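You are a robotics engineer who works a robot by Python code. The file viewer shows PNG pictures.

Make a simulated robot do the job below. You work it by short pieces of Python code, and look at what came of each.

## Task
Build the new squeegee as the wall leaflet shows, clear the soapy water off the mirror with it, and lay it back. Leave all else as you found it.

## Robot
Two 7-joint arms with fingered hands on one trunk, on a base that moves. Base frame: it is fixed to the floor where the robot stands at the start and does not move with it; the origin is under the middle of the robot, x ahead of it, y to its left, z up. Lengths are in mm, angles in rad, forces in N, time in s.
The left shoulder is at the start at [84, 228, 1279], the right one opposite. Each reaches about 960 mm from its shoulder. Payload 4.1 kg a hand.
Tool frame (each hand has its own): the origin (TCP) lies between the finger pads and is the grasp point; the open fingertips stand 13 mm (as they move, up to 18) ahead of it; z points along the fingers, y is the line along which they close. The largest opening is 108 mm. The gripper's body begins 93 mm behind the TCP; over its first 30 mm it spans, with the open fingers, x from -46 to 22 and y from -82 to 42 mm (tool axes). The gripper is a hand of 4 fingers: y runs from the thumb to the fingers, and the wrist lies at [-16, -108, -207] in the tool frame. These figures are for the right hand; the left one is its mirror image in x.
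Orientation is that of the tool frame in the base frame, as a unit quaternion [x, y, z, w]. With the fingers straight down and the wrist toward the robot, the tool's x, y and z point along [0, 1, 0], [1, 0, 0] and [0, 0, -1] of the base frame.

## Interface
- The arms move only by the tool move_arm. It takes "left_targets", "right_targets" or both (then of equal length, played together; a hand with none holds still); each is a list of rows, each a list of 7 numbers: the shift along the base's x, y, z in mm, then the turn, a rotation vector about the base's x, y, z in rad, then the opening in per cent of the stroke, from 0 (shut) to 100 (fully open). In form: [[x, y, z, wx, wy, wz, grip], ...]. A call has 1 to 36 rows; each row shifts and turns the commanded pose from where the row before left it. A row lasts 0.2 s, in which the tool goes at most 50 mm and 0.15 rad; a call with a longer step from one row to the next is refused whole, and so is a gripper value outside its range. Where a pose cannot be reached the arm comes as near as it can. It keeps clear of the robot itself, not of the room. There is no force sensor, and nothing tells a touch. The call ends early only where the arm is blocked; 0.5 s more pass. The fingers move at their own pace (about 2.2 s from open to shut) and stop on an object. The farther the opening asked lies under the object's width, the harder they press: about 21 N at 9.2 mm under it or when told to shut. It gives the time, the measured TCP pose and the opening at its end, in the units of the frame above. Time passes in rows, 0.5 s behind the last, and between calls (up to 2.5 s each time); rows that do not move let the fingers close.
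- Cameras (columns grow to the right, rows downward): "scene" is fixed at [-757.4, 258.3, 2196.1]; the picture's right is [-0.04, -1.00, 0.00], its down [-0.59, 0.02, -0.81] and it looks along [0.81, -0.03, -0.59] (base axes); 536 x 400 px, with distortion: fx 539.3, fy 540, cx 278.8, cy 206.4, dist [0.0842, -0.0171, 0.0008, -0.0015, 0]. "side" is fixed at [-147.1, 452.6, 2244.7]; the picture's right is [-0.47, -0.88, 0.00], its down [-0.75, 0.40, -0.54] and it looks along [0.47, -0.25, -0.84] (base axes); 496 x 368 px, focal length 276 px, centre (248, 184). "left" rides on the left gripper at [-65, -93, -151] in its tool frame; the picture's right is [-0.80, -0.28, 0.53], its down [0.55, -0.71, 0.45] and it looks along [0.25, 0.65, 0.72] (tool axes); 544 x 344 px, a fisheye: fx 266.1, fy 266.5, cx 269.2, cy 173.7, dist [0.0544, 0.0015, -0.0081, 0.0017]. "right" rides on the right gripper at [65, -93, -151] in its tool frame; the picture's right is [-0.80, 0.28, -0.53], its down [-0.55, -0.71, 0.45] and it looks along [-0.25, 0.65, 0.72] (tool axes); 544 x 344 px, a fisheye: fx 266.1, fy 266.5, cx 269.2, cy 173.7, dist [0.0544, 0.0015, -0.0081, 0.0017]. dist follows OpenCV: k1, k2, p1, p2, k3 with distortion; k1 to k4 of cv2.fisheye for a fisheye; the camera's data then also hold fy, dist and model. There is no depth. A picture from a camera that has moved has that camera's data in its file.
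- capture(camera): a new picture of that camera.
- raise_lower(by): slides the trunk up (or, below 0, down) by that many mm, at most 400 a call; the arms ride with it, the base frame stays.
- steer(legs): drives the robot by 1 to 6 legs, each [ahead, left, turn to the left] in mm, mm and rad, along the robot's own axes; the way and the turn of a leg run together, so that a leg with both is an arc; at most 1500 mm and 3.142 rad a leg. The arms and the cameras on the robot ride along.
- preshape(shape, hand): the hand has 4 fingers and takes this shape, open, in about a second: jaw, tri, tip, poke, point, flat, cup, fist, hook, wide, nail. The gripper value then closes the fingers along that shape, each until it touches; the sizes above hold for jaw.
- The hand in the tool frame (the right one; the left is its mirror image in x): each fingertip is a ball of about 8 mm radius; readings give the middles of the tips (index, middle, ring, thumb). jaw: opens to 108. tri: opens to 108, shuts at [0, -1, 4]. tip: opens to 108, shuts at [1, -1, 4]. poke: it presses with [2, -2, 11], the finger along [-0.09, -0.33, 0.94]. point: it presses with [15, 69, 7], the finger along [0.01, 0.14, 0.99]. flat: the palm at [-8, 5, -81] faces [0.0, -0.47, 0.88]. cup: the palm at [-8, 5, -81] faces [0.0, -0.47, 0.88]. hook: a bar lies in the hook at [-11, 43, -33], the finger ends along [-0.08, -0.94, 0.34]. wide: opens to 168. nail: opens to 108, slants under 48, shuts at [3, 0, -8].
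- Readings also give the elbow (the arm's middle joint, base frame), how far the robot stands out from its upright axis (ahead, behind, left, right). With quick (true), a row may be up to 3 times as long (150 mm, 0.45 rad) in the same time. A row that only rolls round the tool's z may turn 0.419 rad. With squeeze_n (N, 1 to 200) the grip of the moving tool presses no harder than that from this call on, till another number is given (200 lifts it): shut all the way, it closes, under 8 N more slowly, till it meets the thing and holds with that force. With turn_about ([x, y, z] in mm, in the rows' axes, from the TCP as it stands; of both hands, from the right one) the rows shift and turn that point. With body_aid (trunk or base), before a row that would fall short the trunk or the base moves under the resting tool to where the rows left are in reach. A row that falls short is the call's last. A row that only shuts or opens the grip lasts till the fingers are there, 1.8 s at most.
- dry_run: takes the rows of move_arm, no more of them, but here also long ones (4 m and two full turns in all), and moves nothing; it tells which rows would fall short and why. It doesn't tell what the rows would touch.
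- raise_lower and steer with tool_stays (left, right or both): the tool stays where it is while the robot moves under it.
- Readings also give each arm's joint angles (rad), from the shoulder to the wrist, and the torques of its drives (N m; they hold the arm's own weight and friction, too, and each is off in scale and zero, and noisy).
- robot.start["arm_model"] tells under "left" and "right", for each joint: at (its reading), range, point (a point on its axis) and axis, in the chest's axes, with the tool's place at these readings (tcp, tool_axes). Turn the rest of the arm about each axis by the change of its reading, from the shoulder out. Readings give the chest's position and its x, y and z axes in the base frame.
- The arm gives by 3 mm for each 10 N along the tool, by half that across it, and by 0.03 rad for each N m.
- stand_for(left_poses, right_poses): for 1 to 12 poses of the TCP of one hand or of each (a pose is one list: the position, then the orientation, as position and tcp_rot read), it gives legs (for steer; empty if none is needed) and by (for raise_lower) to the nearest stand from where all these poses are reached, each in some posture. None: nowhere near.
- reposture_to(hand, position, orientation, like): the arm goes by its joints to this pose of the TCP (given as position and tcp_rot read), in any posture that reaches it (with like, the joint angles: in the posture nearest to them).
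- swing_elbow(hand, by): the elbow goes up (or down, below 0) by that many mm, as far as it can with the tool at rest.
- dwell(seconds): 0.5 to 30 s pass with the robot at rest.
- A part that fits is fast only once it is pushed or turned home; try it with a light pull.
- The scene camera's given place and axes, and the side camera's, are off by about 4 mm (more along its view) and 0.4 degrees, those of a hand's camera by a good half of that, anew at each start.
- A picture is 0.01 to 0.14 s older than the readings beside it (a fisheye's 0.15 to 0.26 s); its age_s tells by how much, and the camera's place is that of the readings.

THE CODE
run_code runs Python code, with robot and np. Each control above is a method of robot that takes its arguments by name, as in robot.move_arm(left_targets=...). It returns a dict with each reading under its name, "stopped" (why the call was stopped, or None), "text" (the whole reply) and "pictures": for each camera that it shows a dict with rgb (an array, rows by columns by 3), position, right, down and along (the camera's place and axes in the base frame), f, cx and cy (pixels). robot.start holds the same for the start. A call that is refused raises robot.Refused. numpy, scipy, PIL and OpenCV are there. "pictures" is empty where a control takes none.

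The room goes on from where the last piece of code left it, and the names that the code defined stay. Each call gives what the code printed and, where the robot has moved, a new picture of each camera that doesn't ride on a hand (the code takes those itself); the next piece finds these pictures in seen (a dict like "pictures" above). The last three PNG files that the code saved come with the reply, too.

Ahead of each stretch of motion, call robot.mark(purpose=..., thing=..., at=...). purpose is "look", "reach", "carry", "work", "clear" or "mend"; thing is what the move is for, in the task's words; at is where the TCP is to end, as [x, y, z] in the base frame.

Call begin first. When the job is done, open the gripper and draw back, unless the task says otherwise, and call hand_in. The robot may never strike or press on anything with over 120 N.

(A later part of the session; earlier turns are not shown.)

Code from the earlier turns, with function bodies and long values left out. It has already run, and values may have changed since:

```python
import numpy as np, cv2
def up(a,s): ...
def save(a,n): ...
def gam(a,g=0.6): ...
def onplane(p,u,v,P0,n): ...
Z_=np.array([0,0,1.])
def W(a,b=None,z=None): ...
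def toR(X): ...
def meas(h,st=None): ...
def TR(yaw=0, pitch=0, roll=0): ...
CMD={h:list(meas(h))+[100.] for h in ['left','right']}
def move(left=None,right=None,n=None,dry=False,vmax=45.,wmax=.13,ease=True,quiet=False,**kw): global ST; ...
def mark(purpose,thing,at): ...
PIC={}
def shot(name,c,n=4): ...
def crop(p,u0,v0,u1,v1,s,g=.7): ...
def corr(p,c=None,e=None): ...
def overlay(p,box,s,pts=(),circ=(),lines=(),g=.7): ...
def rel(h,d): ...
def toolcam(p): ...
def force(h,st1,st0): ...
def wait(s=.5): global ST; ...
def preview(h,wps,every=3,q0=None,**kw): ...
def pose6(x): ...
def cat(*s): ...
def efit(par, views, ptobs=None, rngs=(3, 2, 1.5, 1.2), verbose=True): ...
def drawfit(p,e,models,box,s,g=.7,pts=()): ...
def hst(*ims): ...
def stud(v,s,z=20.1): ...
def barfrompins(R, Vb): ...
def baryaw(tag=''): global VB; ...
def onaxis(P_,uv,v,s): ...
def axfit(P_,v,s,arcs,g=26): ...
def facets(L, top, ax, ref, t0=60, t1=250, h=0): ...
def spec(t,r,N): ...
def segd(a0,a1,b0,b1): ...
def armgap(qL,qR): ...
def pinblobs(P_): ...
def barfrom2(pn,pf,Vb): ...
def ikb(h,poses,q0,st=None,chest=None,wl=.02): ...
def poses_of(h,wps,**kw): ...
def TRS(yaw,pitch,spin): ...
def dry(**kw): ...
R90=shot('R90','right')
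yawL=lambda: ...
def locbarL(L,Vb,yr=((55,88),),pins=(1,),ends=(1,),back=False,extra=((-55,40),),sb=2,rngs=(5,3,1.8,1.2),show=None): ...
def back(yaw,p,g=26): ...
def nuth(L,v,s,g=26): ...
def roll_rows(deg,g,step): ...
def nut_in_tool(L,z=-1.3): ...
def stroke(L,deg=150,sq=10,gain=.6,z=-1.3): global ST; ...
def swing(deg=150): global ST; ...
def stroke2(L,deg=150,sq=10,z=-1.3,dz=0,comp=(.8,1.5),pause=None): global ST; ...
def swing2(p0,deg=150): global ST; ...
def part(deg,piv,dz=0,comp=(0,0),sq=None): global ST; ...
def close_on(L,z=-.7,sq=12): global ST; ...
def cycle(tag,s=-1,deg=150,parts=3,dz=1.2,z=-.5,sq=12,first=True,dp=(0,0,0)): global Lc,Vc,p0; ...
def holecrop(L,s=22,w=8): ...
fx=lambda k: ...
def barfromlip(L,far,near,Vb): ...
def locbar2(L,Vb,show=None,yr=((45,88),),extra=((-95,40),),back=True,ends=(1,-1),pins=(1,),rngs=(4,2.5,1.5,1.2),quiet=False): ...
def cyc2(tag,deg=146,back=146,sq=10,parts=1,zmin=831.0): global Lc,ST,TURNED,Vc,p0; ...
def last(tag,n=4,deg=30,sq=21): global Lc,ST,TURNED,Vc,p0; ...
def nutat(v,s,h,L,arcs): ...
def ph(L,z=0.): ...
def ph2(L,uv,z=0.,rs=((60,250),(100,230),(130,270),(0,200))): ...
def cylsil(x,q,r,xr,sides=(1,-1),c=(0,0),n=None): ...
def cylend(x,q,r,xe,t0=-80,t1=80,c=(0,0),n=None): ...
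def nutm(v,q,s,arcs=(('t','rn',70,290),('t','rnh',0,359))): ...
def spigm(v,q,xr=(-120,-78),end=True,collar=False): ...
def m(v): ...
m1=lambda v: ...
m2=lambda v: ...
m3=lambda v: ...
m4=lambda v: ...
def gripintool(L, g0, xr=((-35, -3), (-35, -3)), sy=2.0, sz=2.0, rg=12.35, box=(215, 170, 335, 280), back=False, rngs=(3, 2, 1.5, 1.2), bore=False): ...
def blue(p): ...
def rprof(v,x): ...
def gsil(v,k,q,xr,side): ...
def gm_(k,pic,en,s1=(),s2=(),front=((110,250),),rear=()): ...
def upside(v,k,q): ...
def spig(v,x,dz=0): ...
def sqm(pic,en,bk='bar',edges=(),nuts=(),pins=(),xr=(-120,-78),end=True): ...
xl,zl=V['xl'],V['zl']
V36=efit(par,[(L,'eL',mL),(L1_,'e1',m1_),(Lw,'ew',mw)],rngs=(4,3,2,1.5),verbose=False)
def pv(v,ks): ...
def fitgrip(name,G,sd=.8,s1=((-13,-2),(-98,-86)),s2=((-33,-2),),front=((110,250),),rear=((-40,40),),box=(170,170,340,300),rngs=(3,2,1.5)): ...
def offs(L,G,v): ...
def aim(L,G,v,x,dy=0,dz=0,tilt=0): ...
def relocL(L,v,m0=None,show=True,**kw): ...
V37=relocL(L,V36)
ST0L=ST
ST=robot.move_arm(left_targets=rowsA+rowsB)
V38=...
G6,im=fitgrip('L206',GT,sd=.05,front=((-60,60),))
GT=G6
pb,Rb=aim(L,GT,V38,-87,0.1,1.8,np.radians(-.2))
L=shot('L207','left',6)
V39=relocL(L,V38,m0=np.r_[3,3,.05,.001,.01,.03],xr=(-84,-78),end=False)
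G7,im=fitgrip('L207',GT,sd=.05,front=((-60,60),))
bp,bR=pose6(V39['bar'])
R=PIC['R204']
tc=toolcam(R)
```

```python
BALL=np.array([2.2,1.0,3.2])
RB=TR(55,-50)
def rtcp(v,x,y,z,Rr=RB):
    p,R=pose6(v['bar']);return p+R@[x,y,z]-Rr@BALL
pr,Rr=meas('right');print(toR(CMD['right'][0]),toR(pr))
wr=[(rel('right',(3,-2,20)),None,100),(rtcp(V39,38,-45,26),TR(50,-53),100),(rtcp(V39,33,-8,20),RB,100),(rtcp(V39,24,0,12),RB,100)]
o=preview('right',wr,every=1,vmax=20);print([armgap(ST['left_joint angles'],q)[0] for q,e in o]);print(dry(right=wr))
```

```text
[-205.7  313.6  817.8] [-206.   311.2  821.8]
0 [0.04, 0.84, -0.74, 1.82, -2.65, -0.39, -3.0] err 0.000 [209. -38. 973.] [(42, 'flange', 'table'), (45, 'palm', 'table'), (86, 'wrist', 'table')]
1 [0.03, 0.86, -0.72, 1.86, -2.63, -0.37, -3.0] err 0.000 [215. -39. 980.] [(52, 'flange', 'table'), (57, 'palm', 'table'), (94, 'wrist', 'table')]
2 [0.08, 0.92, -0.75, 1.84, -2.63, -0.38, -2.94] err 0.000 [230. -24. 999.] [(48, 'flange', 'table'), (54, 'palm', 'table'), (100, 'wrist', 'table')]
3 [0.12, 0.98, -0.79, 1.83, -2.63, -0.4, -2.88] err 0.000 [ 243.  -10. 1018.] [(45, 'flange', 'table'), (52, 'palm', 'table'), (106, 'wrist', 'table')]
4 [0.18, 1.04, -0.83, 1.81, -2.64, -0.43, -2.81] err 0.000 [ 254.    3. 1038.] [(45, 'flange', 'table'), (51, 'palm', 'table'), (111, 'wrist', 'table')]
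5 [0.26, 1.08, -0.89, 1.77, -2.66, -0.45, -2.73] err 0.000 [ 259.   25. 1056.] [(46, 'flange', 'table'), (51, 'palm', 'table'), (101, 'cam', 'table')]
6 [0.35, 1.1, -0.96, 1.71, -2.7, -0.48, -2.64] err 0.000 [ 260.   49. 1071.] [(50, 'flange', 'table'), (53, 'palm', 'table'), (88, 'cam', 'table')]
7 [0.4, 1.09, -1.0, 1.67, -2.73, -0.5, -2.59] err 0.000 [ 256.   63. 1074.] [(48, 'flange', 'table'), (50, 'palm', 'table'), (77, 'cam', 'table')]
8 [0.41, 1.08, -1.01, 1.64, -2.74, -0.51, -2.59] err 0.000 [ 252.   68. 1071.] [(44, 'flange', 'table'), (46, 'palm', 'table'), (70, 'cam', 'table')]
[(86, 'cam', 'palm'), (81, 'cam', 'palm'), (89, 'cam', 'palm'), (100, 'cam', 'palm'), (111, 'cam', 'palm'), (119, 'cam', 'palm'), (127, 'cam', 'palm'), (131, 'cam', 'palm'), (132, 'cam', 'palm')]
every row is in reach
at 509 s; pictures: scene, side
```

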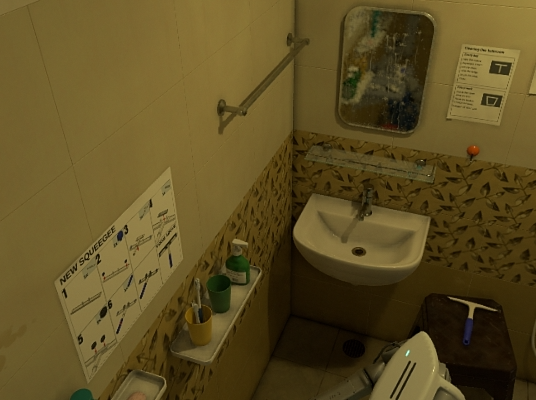

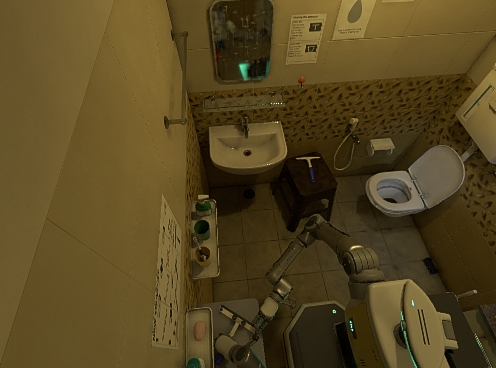

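```python
wr[0]=(rel('right',(0,-1,20)),None,100)
mark('reach','the head of the new squeegee, to back it up',wr[-1][0])
move(right=wr,vmax=20)
wait(.5)
L=shot('L208','left',6);R=shot('R208','right',6);STR0=ST
save(up(gam(L['rgb'],.7),2),'b.png');save(up(gam(R['rgb'],.7),2),'c.png')
V40=relocL(L,V39,m0=np.r_[3,3,.5,.005,.01,.03],xr=(-84,-78),end=False,edges=[((-10.05,45,0),(-10.05,105,0)),((-10.05,-42,0),(-10.05,-85,0)),((10.05,-42,0),(10.05,-85,0)),((xl,-42,-zl),(xl,-90,-zl)),((xl,70,-zl),(xl,105,-zl))])
offs(L,G7,V40)
```

```text
rows 9 clock 511.0
right pos [-130.5  379.9  821.2] err [-0.7 -0.8 -0.3] rot err mrad [ 0.2  3.6 -4.2] gap 0.1 elbow [ 256.4   70.9 1076.2] q [0.422, 1.093, -1.031, 1.66, -2.677, -0.51, -2.641]
   tips [[3.5, -3.0, 1.4], [-9.9, -3.7, -50.5], [-27.1, -7.9, -59.1], [5.7, -4.5, -43.6]] tq [12.88, 13.17, 7.88, 4.48, 1.19, -1.03, 0.0]
eL [0.17, 0.16, 0.84, -0.06, -0.02, 0.01]; bar [-154.33, 393.55, 808.17, 0.31, 0.26, -35.24]; 
mouth in spigot frame [-88.42, -0.71, 2.17] dir [0.9997, 0.0231, -0.0001] tcp [-242.6  455.6  814.2]
at 512 s; pictures: scene, side, b.png, c.png, a.png
```

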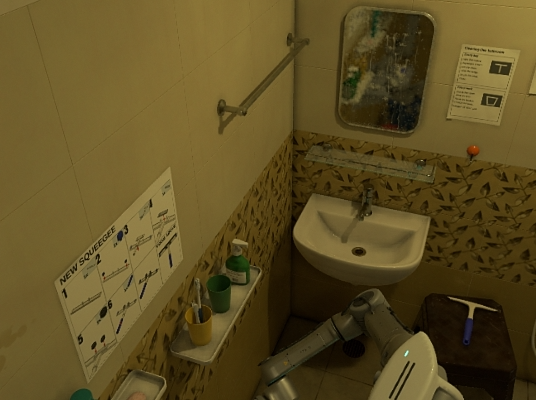

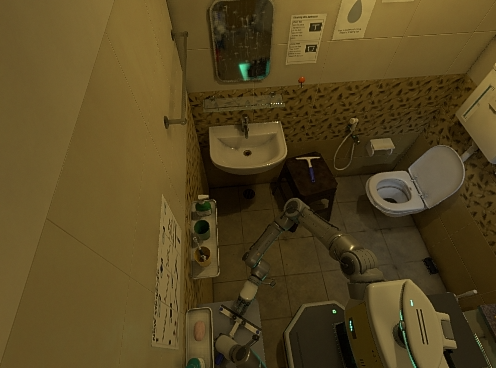

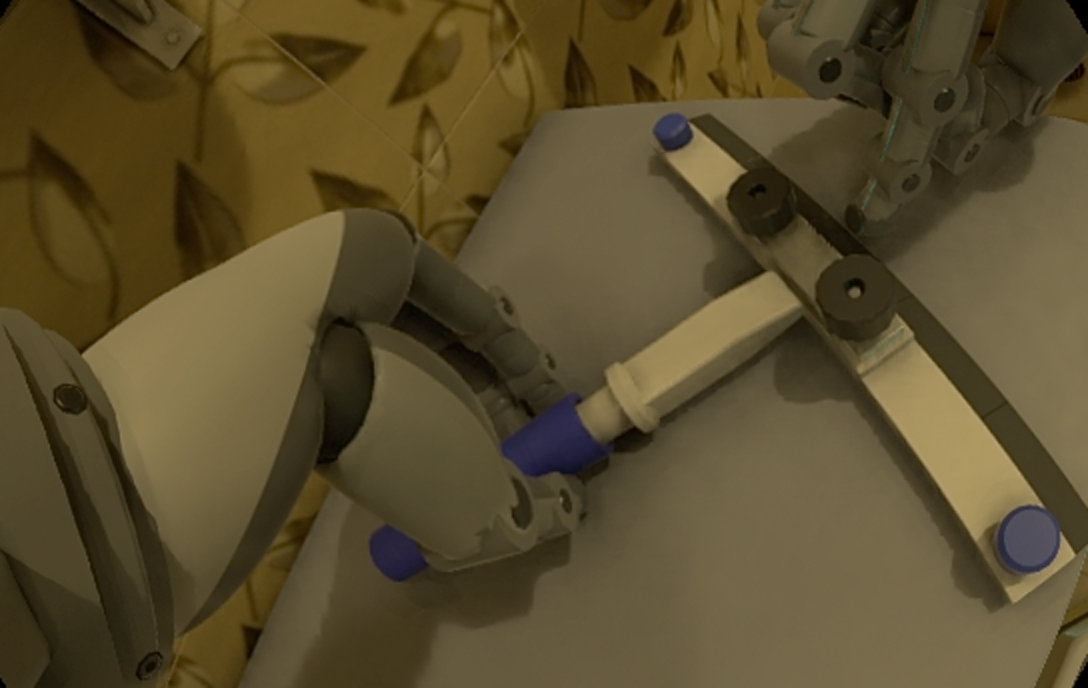

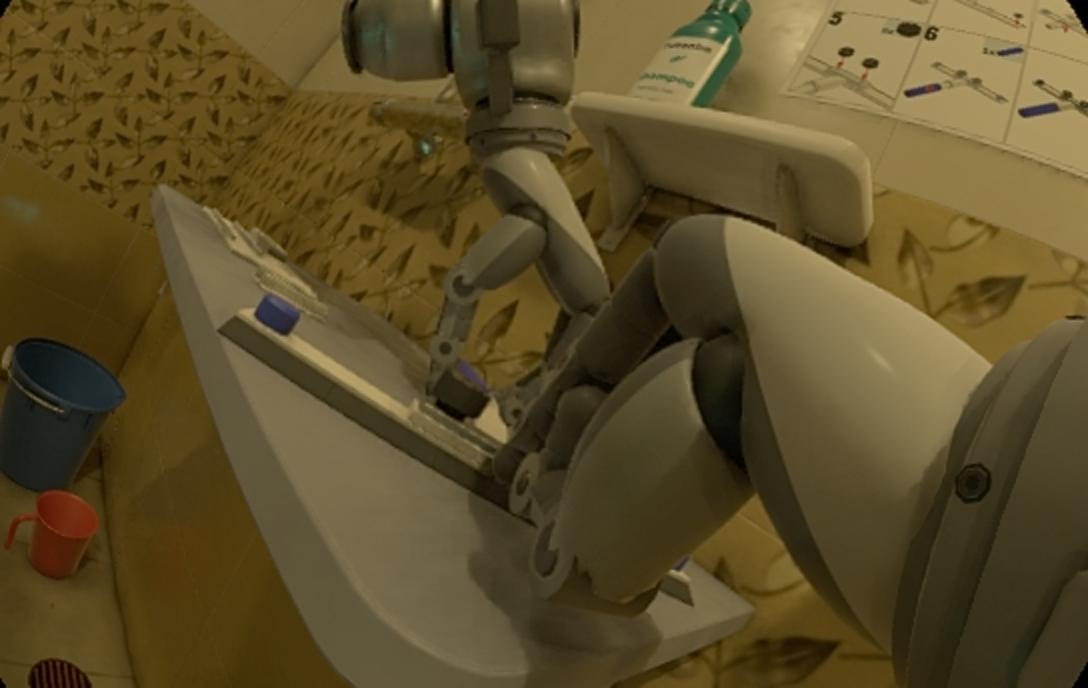

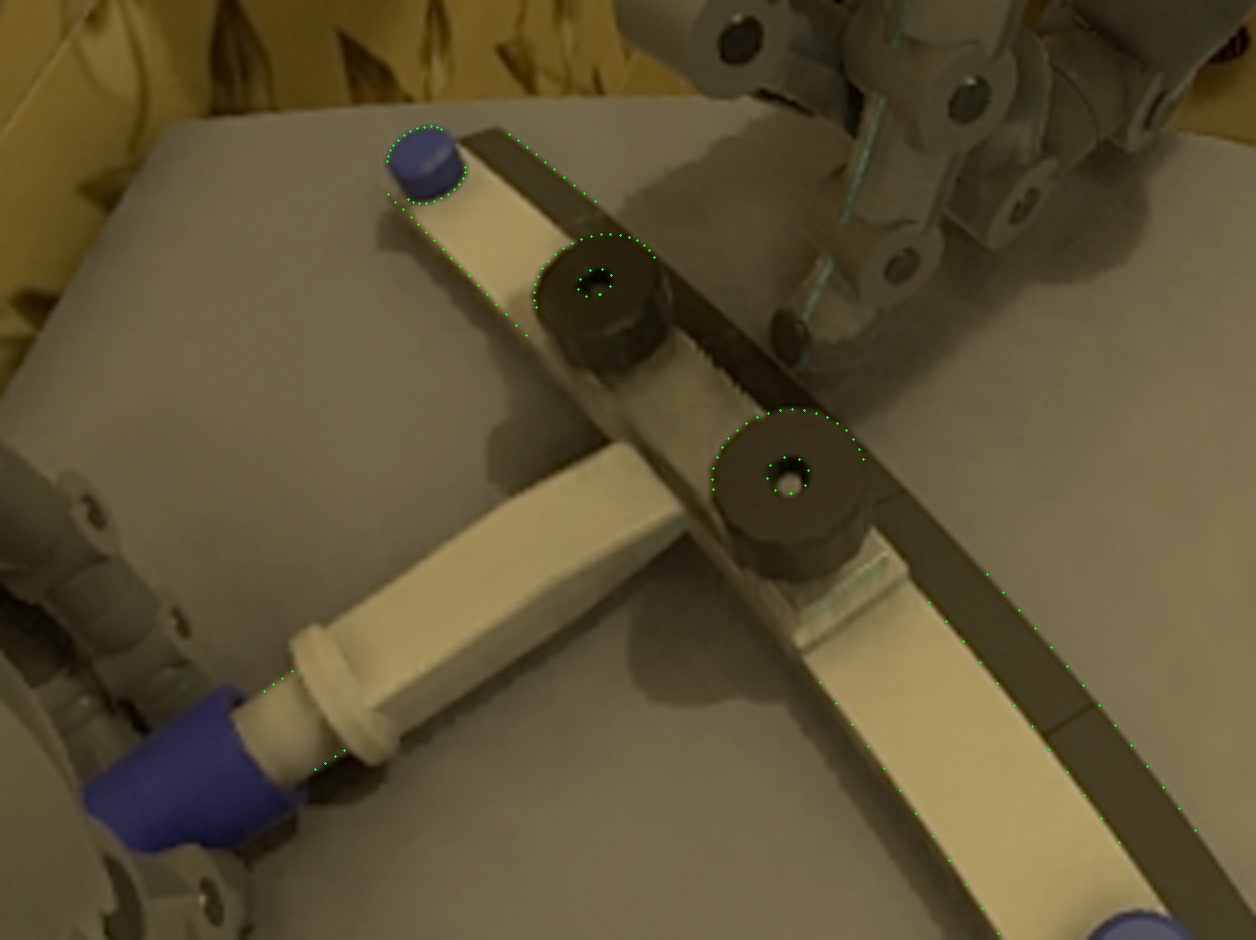

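```python
bp,bR=pose6(V40['bar']);pr,Rr=meas('right');ball=pr+Rr@np.array(ST['right_fingertips'][0]);print(bR.T@(ball-bp))
ed=[(bp+bR@[8.15,-35,9.2],bp+bR@[8.15,35,9.2]),(bp+bR@[xl,-110,-zl],bp+bR@[xl,110,-zl])]
save(overlay(L,(380,60,480,160),10,circ=[(ball,7.5,None)],lines=ed),'a.png')
save(overlay(R,(190,170,290,270),10,circ=[(ball,7.5,None),(stud(V40,-1,23.5),10.4,Z_)],lines=ed),'b.png')
```

```text
[28.  -0.8 10. ]
at 512 s; pictures: a.png, b.png
```

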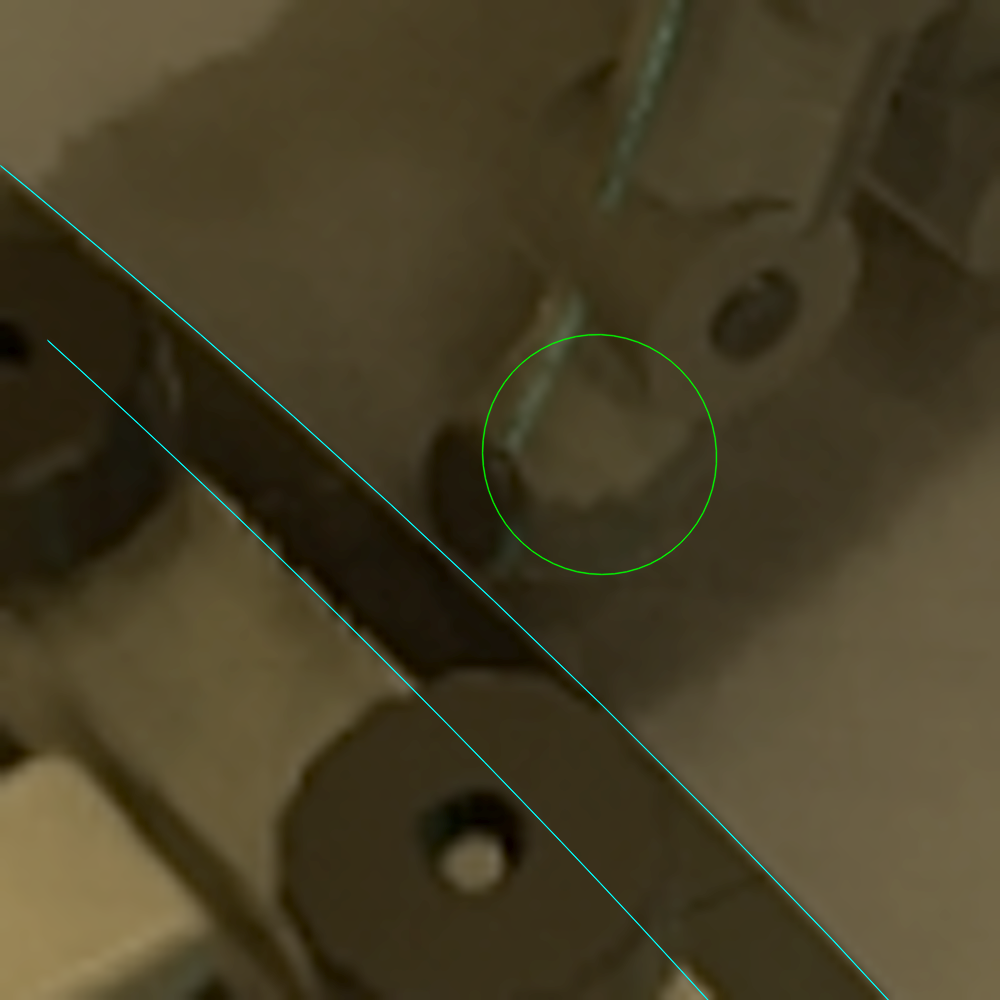

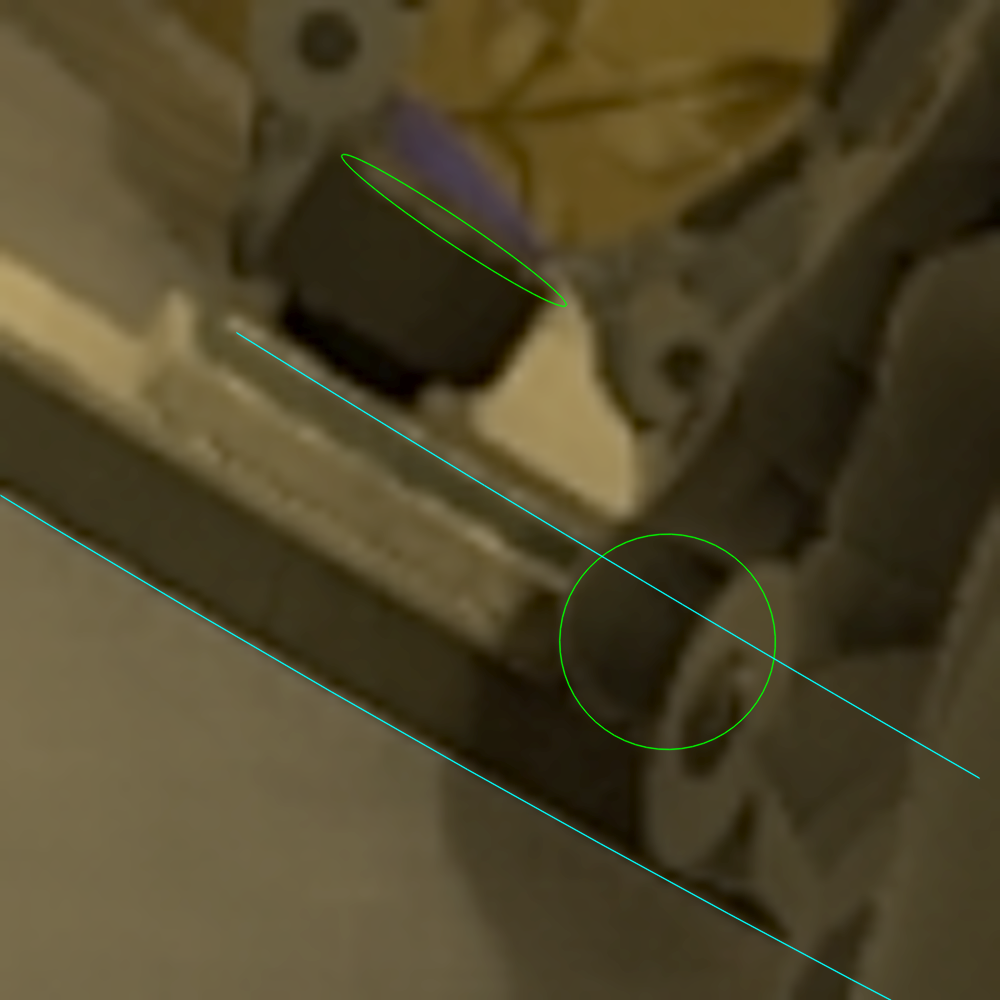

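```python
b0=np.array([27.5,-.6,10.]);c0=CMD['right'][0].copy()
rb=lambda x,y,z:c0+bR@(np.array([x,y,z])-b0)
mark('work','back up the head of the new squeegee',rb(9,0,8))
move(right=[(rb(21,0,19),None,100),(rb(14.8,0,19.3),None,100),(rb(9,0,8.5),None,100)],vmax=5.5)
def fb(h,s0): return bR.T@W(force(h,ST,s0))
print('Fr',fb('right',STR0),'Fl',fb('left',STR0))
L=shot('L209','left',6);R=shot('R209','right',6)
pr,Rr=meas('right');ball=pr+Rr@np.array(ST['right_fingertips'][0]);print(bR.T@(ball-bp))
save(crop(L,270,60,480,240,6),'a.png');save(overlay(R,(190,170,290,270),10,circ=[(ball,7.5,None)],lines=ed),'b.png')
```

```text
rows 7 clock 513.5
right pos [-145.4  391.8  823.8] err [-0.8 -0.1  3.7] rot err mrad [ 0.2  3.6 -4.2] gap 0.1 elbow [ 248.7   79.9 1070.7] q [0.449, 1.061, -1.033, 1.649, -2.679, -0.482, -2.635]
   tips [[1.3, 0.5, 3.1], [-9.9, -3.7, -50.5], [-27.1, -7.9, -59.1], [5.7, -4.5, -43.6]] tq [11.46, 10.72, 5.51, 3.11, 0.53, 0.18, -0.09]
Fr [ 4.6 -0.1  7.2] Fl [ 0.9  3.2 -3.3]
[ 5.6  2.5 14.1]
at 514 s; pictures: scene, side, a.png, b.png
```

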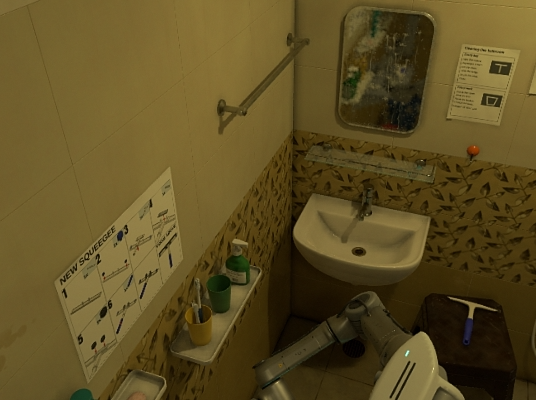

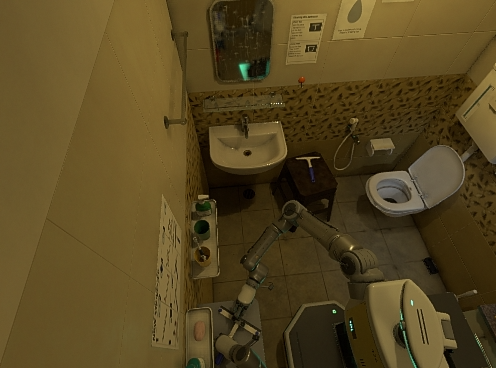

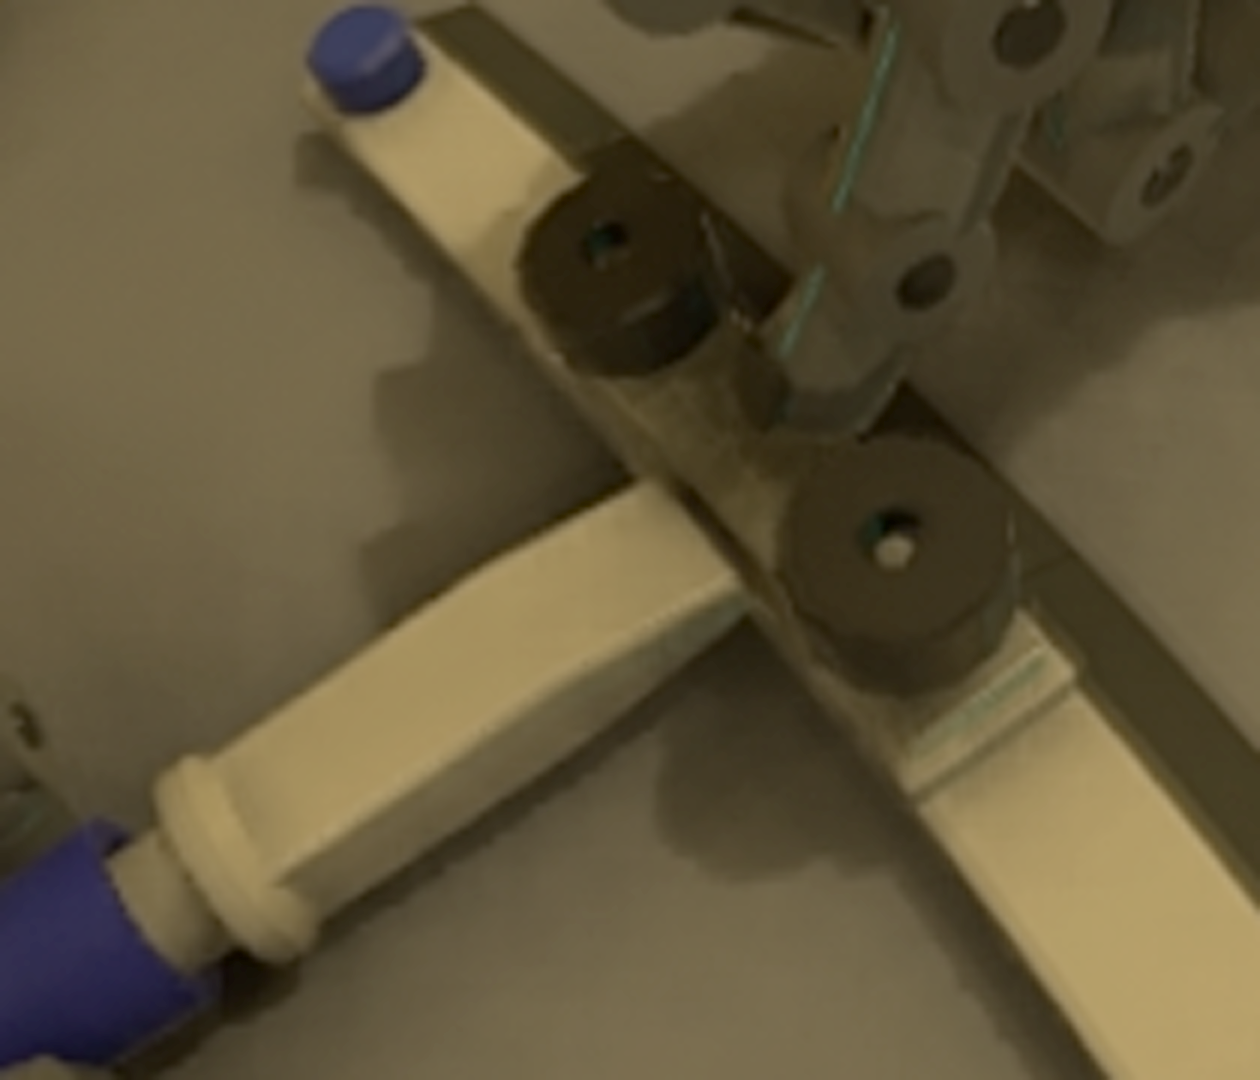

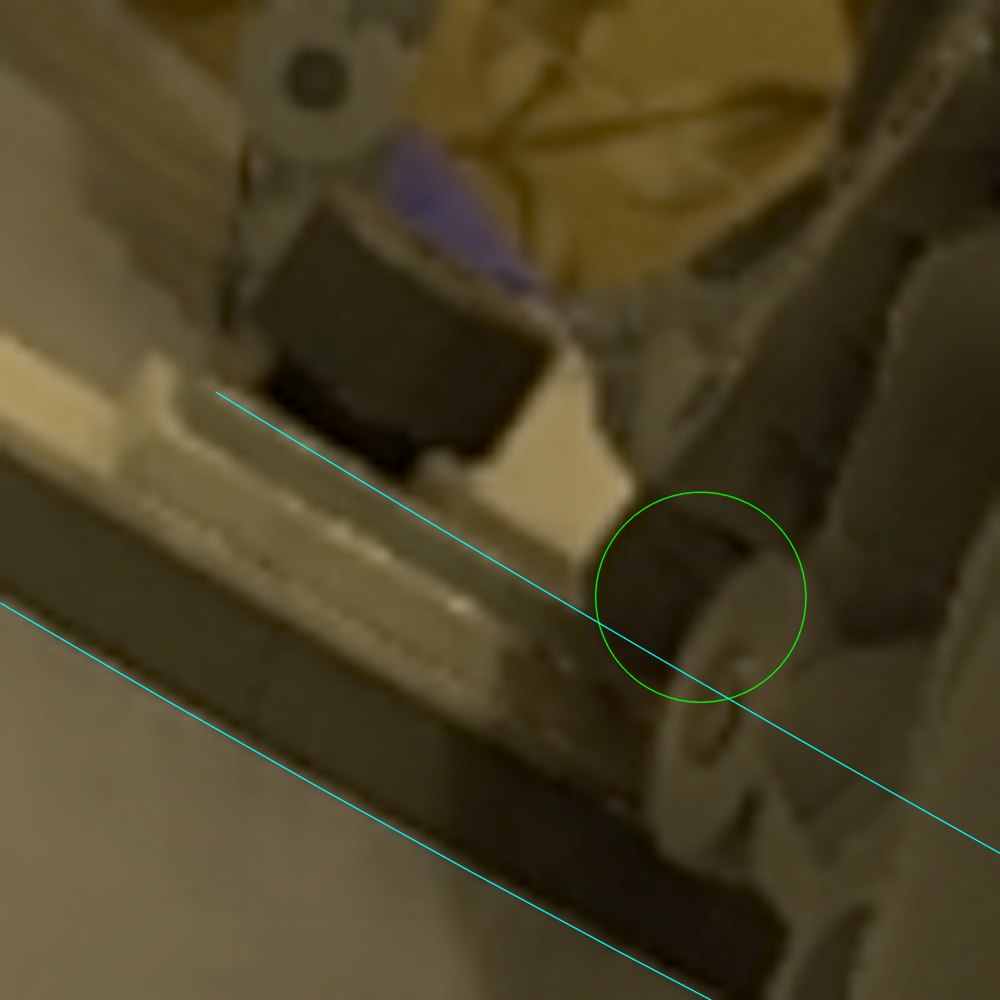

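```python
STL0=ST
mark('work','push the blue grip home on the neck',CMD['left'][0]+bR@[13,0,0])
move(left=[(CMD['left'][0]+bR@[13,0,0],None,0)],right=[(CMD['right'][0]+[0,0,-3.5],None,100)],n=6)
print('Fr',fb('right',STR0),'Fl',fb('left',STL0))
L=shot('L210','left',6)
save(crop(L,230,60,480,260,5),'a.png')
```

```text
rows 6 clock 515.6
left pos [-233.3  450.9  813.6] err [-3.2  3.9 -0.7] rot err mrad [10.   1.5 18.4] gap 18.2 elbow [-584.8  315.7 1206.1] q [1.433, 0.445, -2.002, 1.724, 0.4, -0.764, 1.682]
   tips [[-7.0, 14.1, 4.0], [10.0, 14.3, 3.3], [28.7, 15.3, 0.7], [-0.6, -17.2, 1.8]] tq [18.76, -1.31, 8.5, 4.65, -0.62, 2.32, 0.4]
right pos [-143.6  390.3  821.5] err [ 1.  -1.5  4.9] rot err mrad [ 1.1  6.7 -3.1] gap 0.1 elbow [ 247.    82.  1069.1] q [0.447, 1.059, -1.033, 1.642, -2.681, -0.49, -2.634]
   tips [[2.0, 2.9, 4.6], [-9.9, -3.7, -50.5], [-27.1, -7.9, -59.1], [5.7, -4.5, -43.6]] tq [10.58, 11.33, 4.06, 1.67, 0.01, 1.27, -0.17]
Fr [ 5.3 -1.6 11.6] Fl [-8.  -1.  -0.1]
at 516 s; pictures: scene, side, a.png
```

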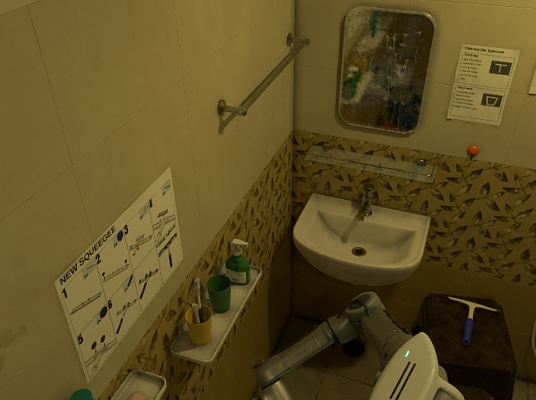

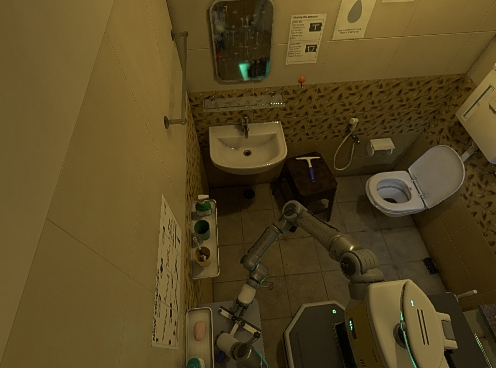

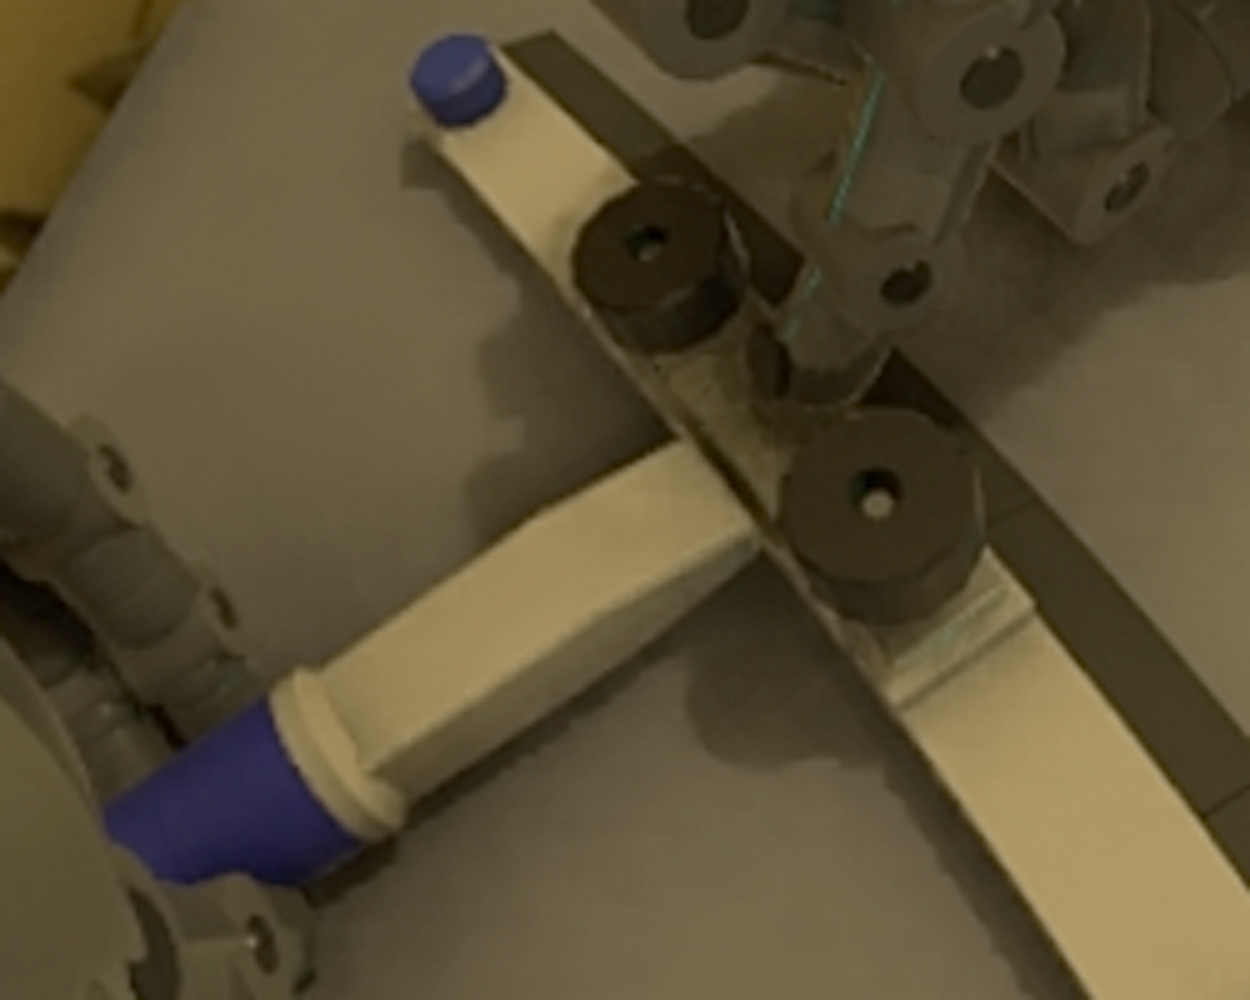

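```python
EDG=[((-10.05,45,0),(-10.05,105,0)),((-10.05,-42,0),(-10.05,-85,0)),((10.05,-42,0),(10.05,-85,0)),((xl,-42,-zl),(xl,-90,-zl)),((xl,80,-zl),(xl,105,-zl))]
def depth(name,v,G,dx=0,**kw):
    L=PIC[name];v={**v,'bar':v['bar']+np.r_[toR(bR@[dx,0,0]),0,0,0]}
    w=relocL(L,v,m0=np.r_[3,3,.5,.005,.01,.03],xr=None,edges=EDG,**kw)
    G2,im=fitgrip(name,G,sd=.05,s1=((-13,-5),(-98,-86)),s2=((-30,-5),),front=(),rear=((-60,60),));save(im,'b.png');offs(L,G2,w);return w,G2
# collar
def colm(pic,w):
    return lambda v:(lambda q:cat(cylend(w['bar'],q,v['rc'],v['xc'],-75,75,c=(w['ysp'],w['zs'])),cylsil(w['bar'],q,v['rc'],(v['xc']+.7,v['xc']+2.5),c=(w['ysp'],w['zs']),n=3)))(corr(pic))
vs=[(PIC[k],None,colm(PIC[k],w)) for k,w in (('L204',V36),('L205',V37),('L206',V38),('L207',V39),('L208',V40))]
VC=efit(dict(xc=(-75.,2),rc=(12.3,1)),vs,rngs=(2,1.5,1.2))
save(hst(drawfit(PIC['L206'],PIC['L206']['e'],[vs[2][2](VC)[0]],(325,140,385,200),10),drawfit(PIC['L208'],PIC['L208']['e'],[vs[4][2](VC)[0]],(280,170,340,230),10)),'c.png')
depth('L208',V40,G7)
V41,G8=depth('L210',V40,G7,-4)
```

```text
rms px 0.26 n [(17, 19), (18, 19), (18, 19), (19, 19), (19, 19)]
  xc [-74.72] +- [0.04]
  rc [12.48] +- [0.05]
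eL [0.05, 0.04, 0.44, -0.03, -0.03, 0.0]; bar [-154.68, 393.27, 808.1, 0.36, 0.59, -35.27]; 
in tool [-20.33, 0.06, -2.23] [-0.9986, 0.0347, -0.0405]
mouth in spigot frame [-87.45, -0.15, 1.35] dir [0.9995, 0.031, 0.0027] tcp [-242.7  455.5  813.8]
eL [0.08, -0.17, -0.38, -0.03, -0.02, -0.01]; bar [-158.07, 396.96, 808.26, 0.38, 0.86, -34.44]; 
in tool [-19.12, -0.57, -2.17] [-0.9991, 0.0249, -0.0342]
mouth in spigot frame [-73.61, -0.42, 1.05] dir [0.9999, 0.009, -0.0062] tcp [-234.2  449.9  813.9]
at 516 s; pictures: c.png, a.png, b.png
```

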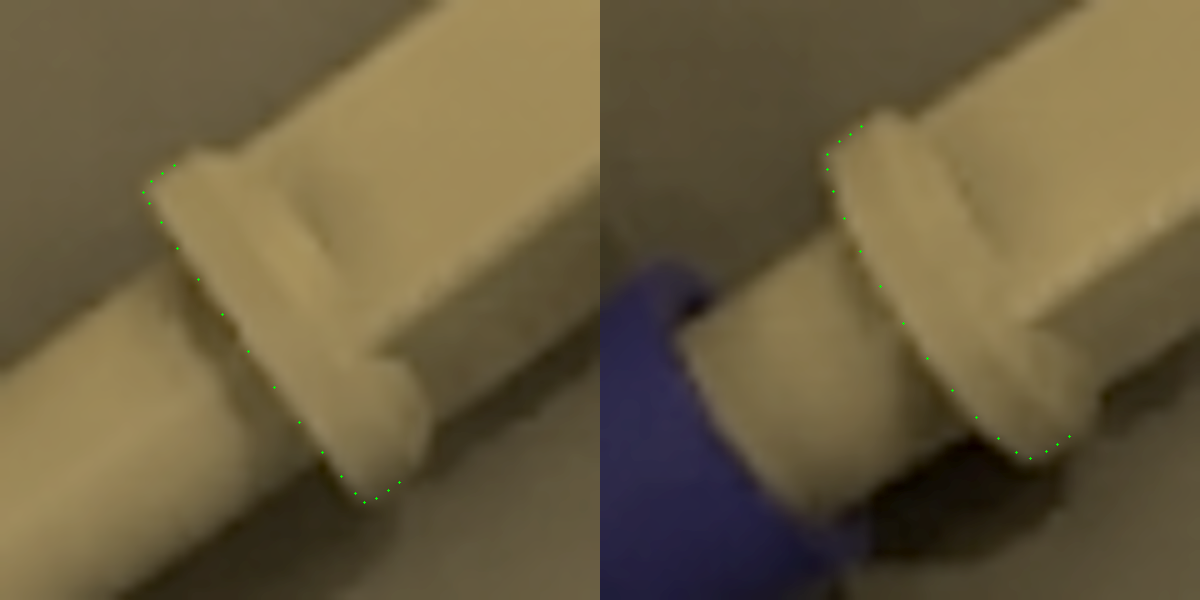

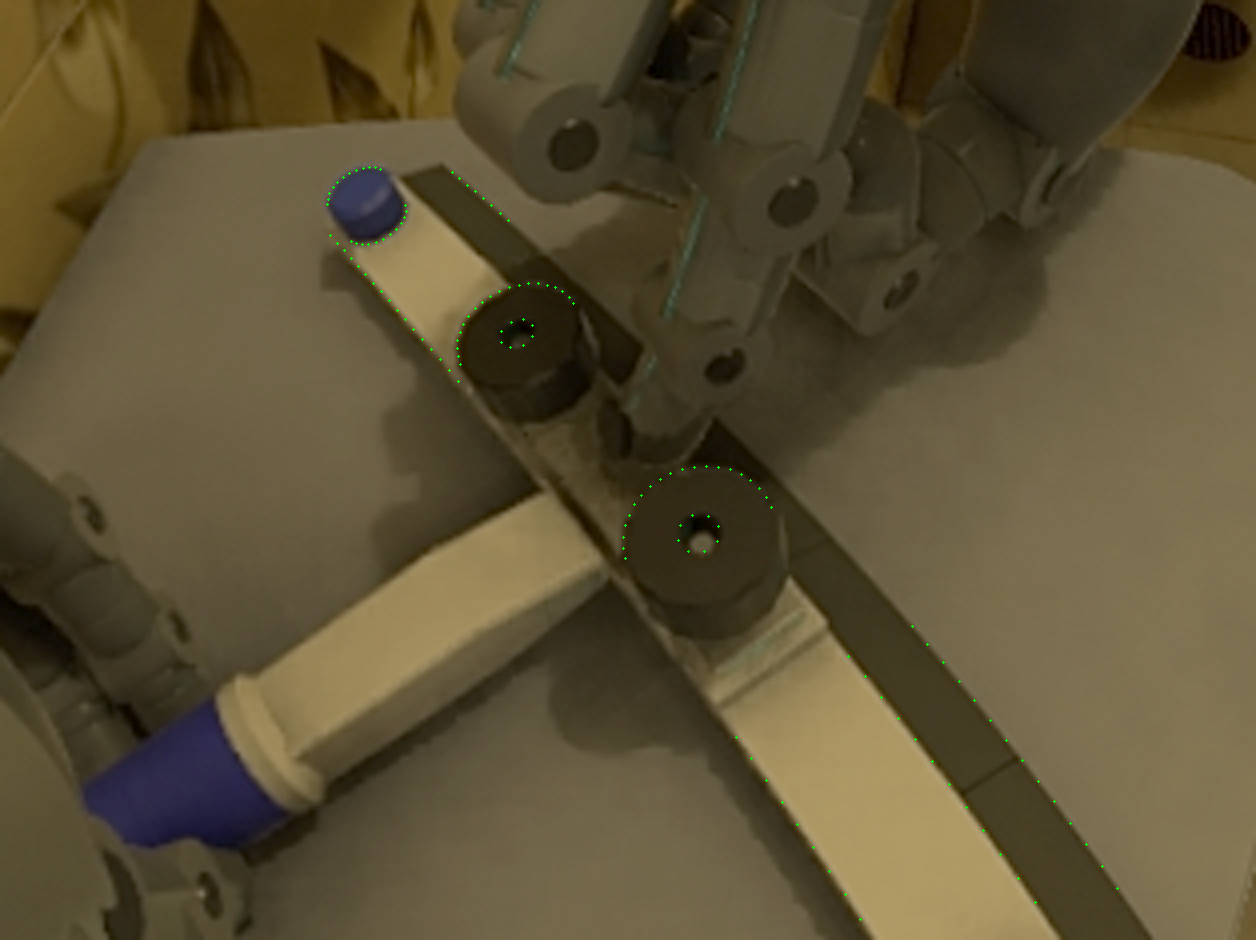

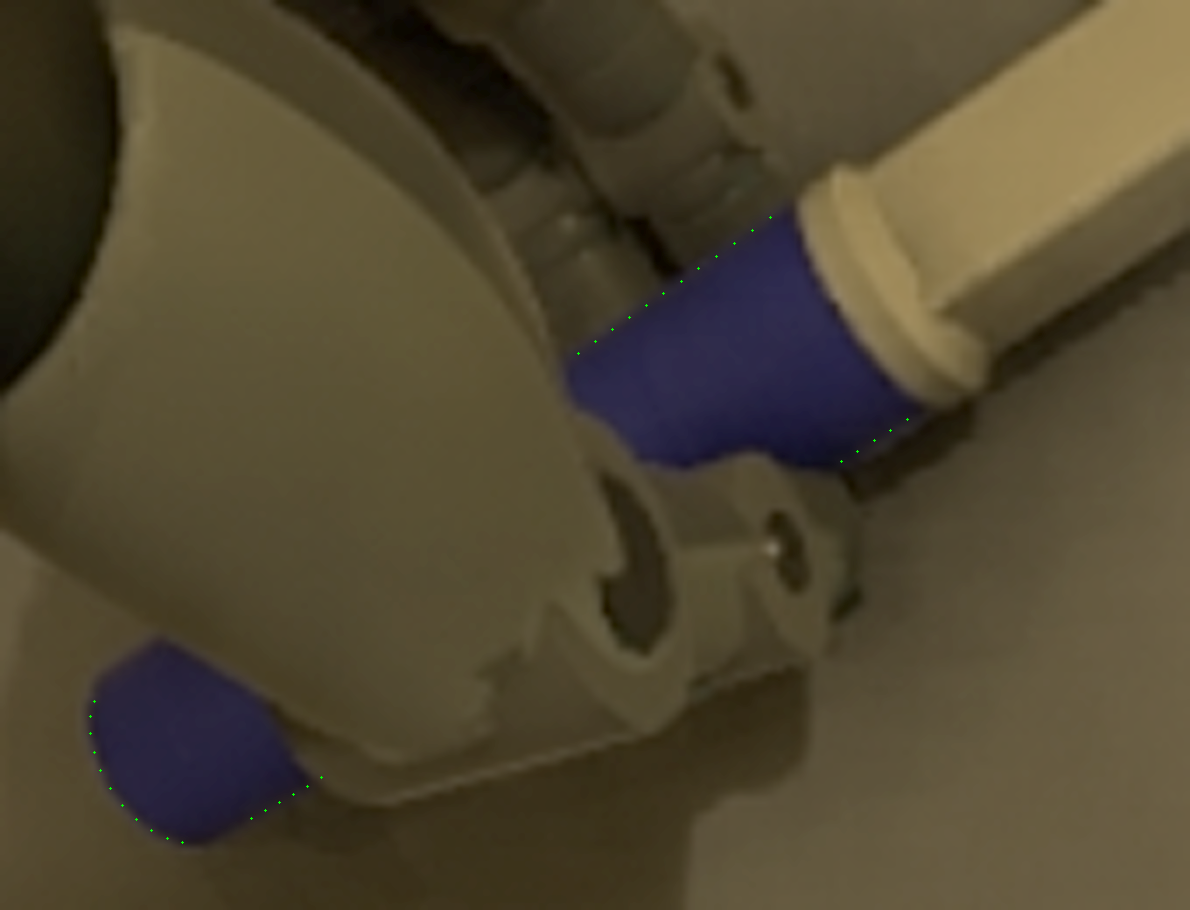

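```python
move(left=[(CMD['left'][0]+bR@[7,0,0],None,0)],right=[(CMD['right'][0]+bR@[-3,0,-4],None,100)],n=4)
print('Fr',fb('right',STR0),'Fl',fb('left',STL0))
L=shot('L211','left',6)
V42,G9=depth('L211',V41,G8,0)
```

```text
rows 4 clock 516.9
left pos [-231.   447.2  812.6] err [-6.6  4.2 -1.7] rot err mrad [10.   1.5 20.1] gap 16.9 elbow [-583.6  316.2 1202. ] q [1.431, 0.436, -1.998, 1.726, 0.401, -0.777, 1.684]
   tips [[-7.0, 14.1, 4.0], [10.0, 14.3, 3.3], [28.7, 15.3, 0.7], [-0.6, -17.2, 1.8]] tq [19.06, -3.95, 9.4, 5.9, -0.75, 3.13, 0.45]
right pos [-145.8  392.3  820.6] err [ 1.2 -1.3  8. ] rot err mrad [ 4.1 10.1 -4.8] gap 0.1 elbow [ 240.6   82.6 1064.1] q [0.449, 1.051, -1.035, 1.632, -2.684, -0.496, -2.632]
   tips [[1.9, 3.1, 3.4], [-9.9, -3.7, -50.5], [-27.1, -7.9, -59.1], [5.7, -4.5, -43.6]] tq [8.87, 9.32, 1.27, -0.09, -0.72, 2.55, -0.26]
Fr [ 9.9 -1.2 19.4] Fl [-11.6  -1.6  -0.1]
eL [-0.44, -0.43, 6.72, -0.24, -0.09, 0.0]; bar [-153.99, 401.85, 808.04, 4.29, 10.4, -35.73]; 
in tool [-19.09, -0.54, -2.18] [-0.999, 0.0344, -0.029]
mouth in spigot frame [-70.82, -9.71, -5.01] dir [0.9848, 0.0476, 0.1673] tcp [-231.4  446.3  819.8]
at 517 s; pictures: scene, side, a.png, b.png
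```

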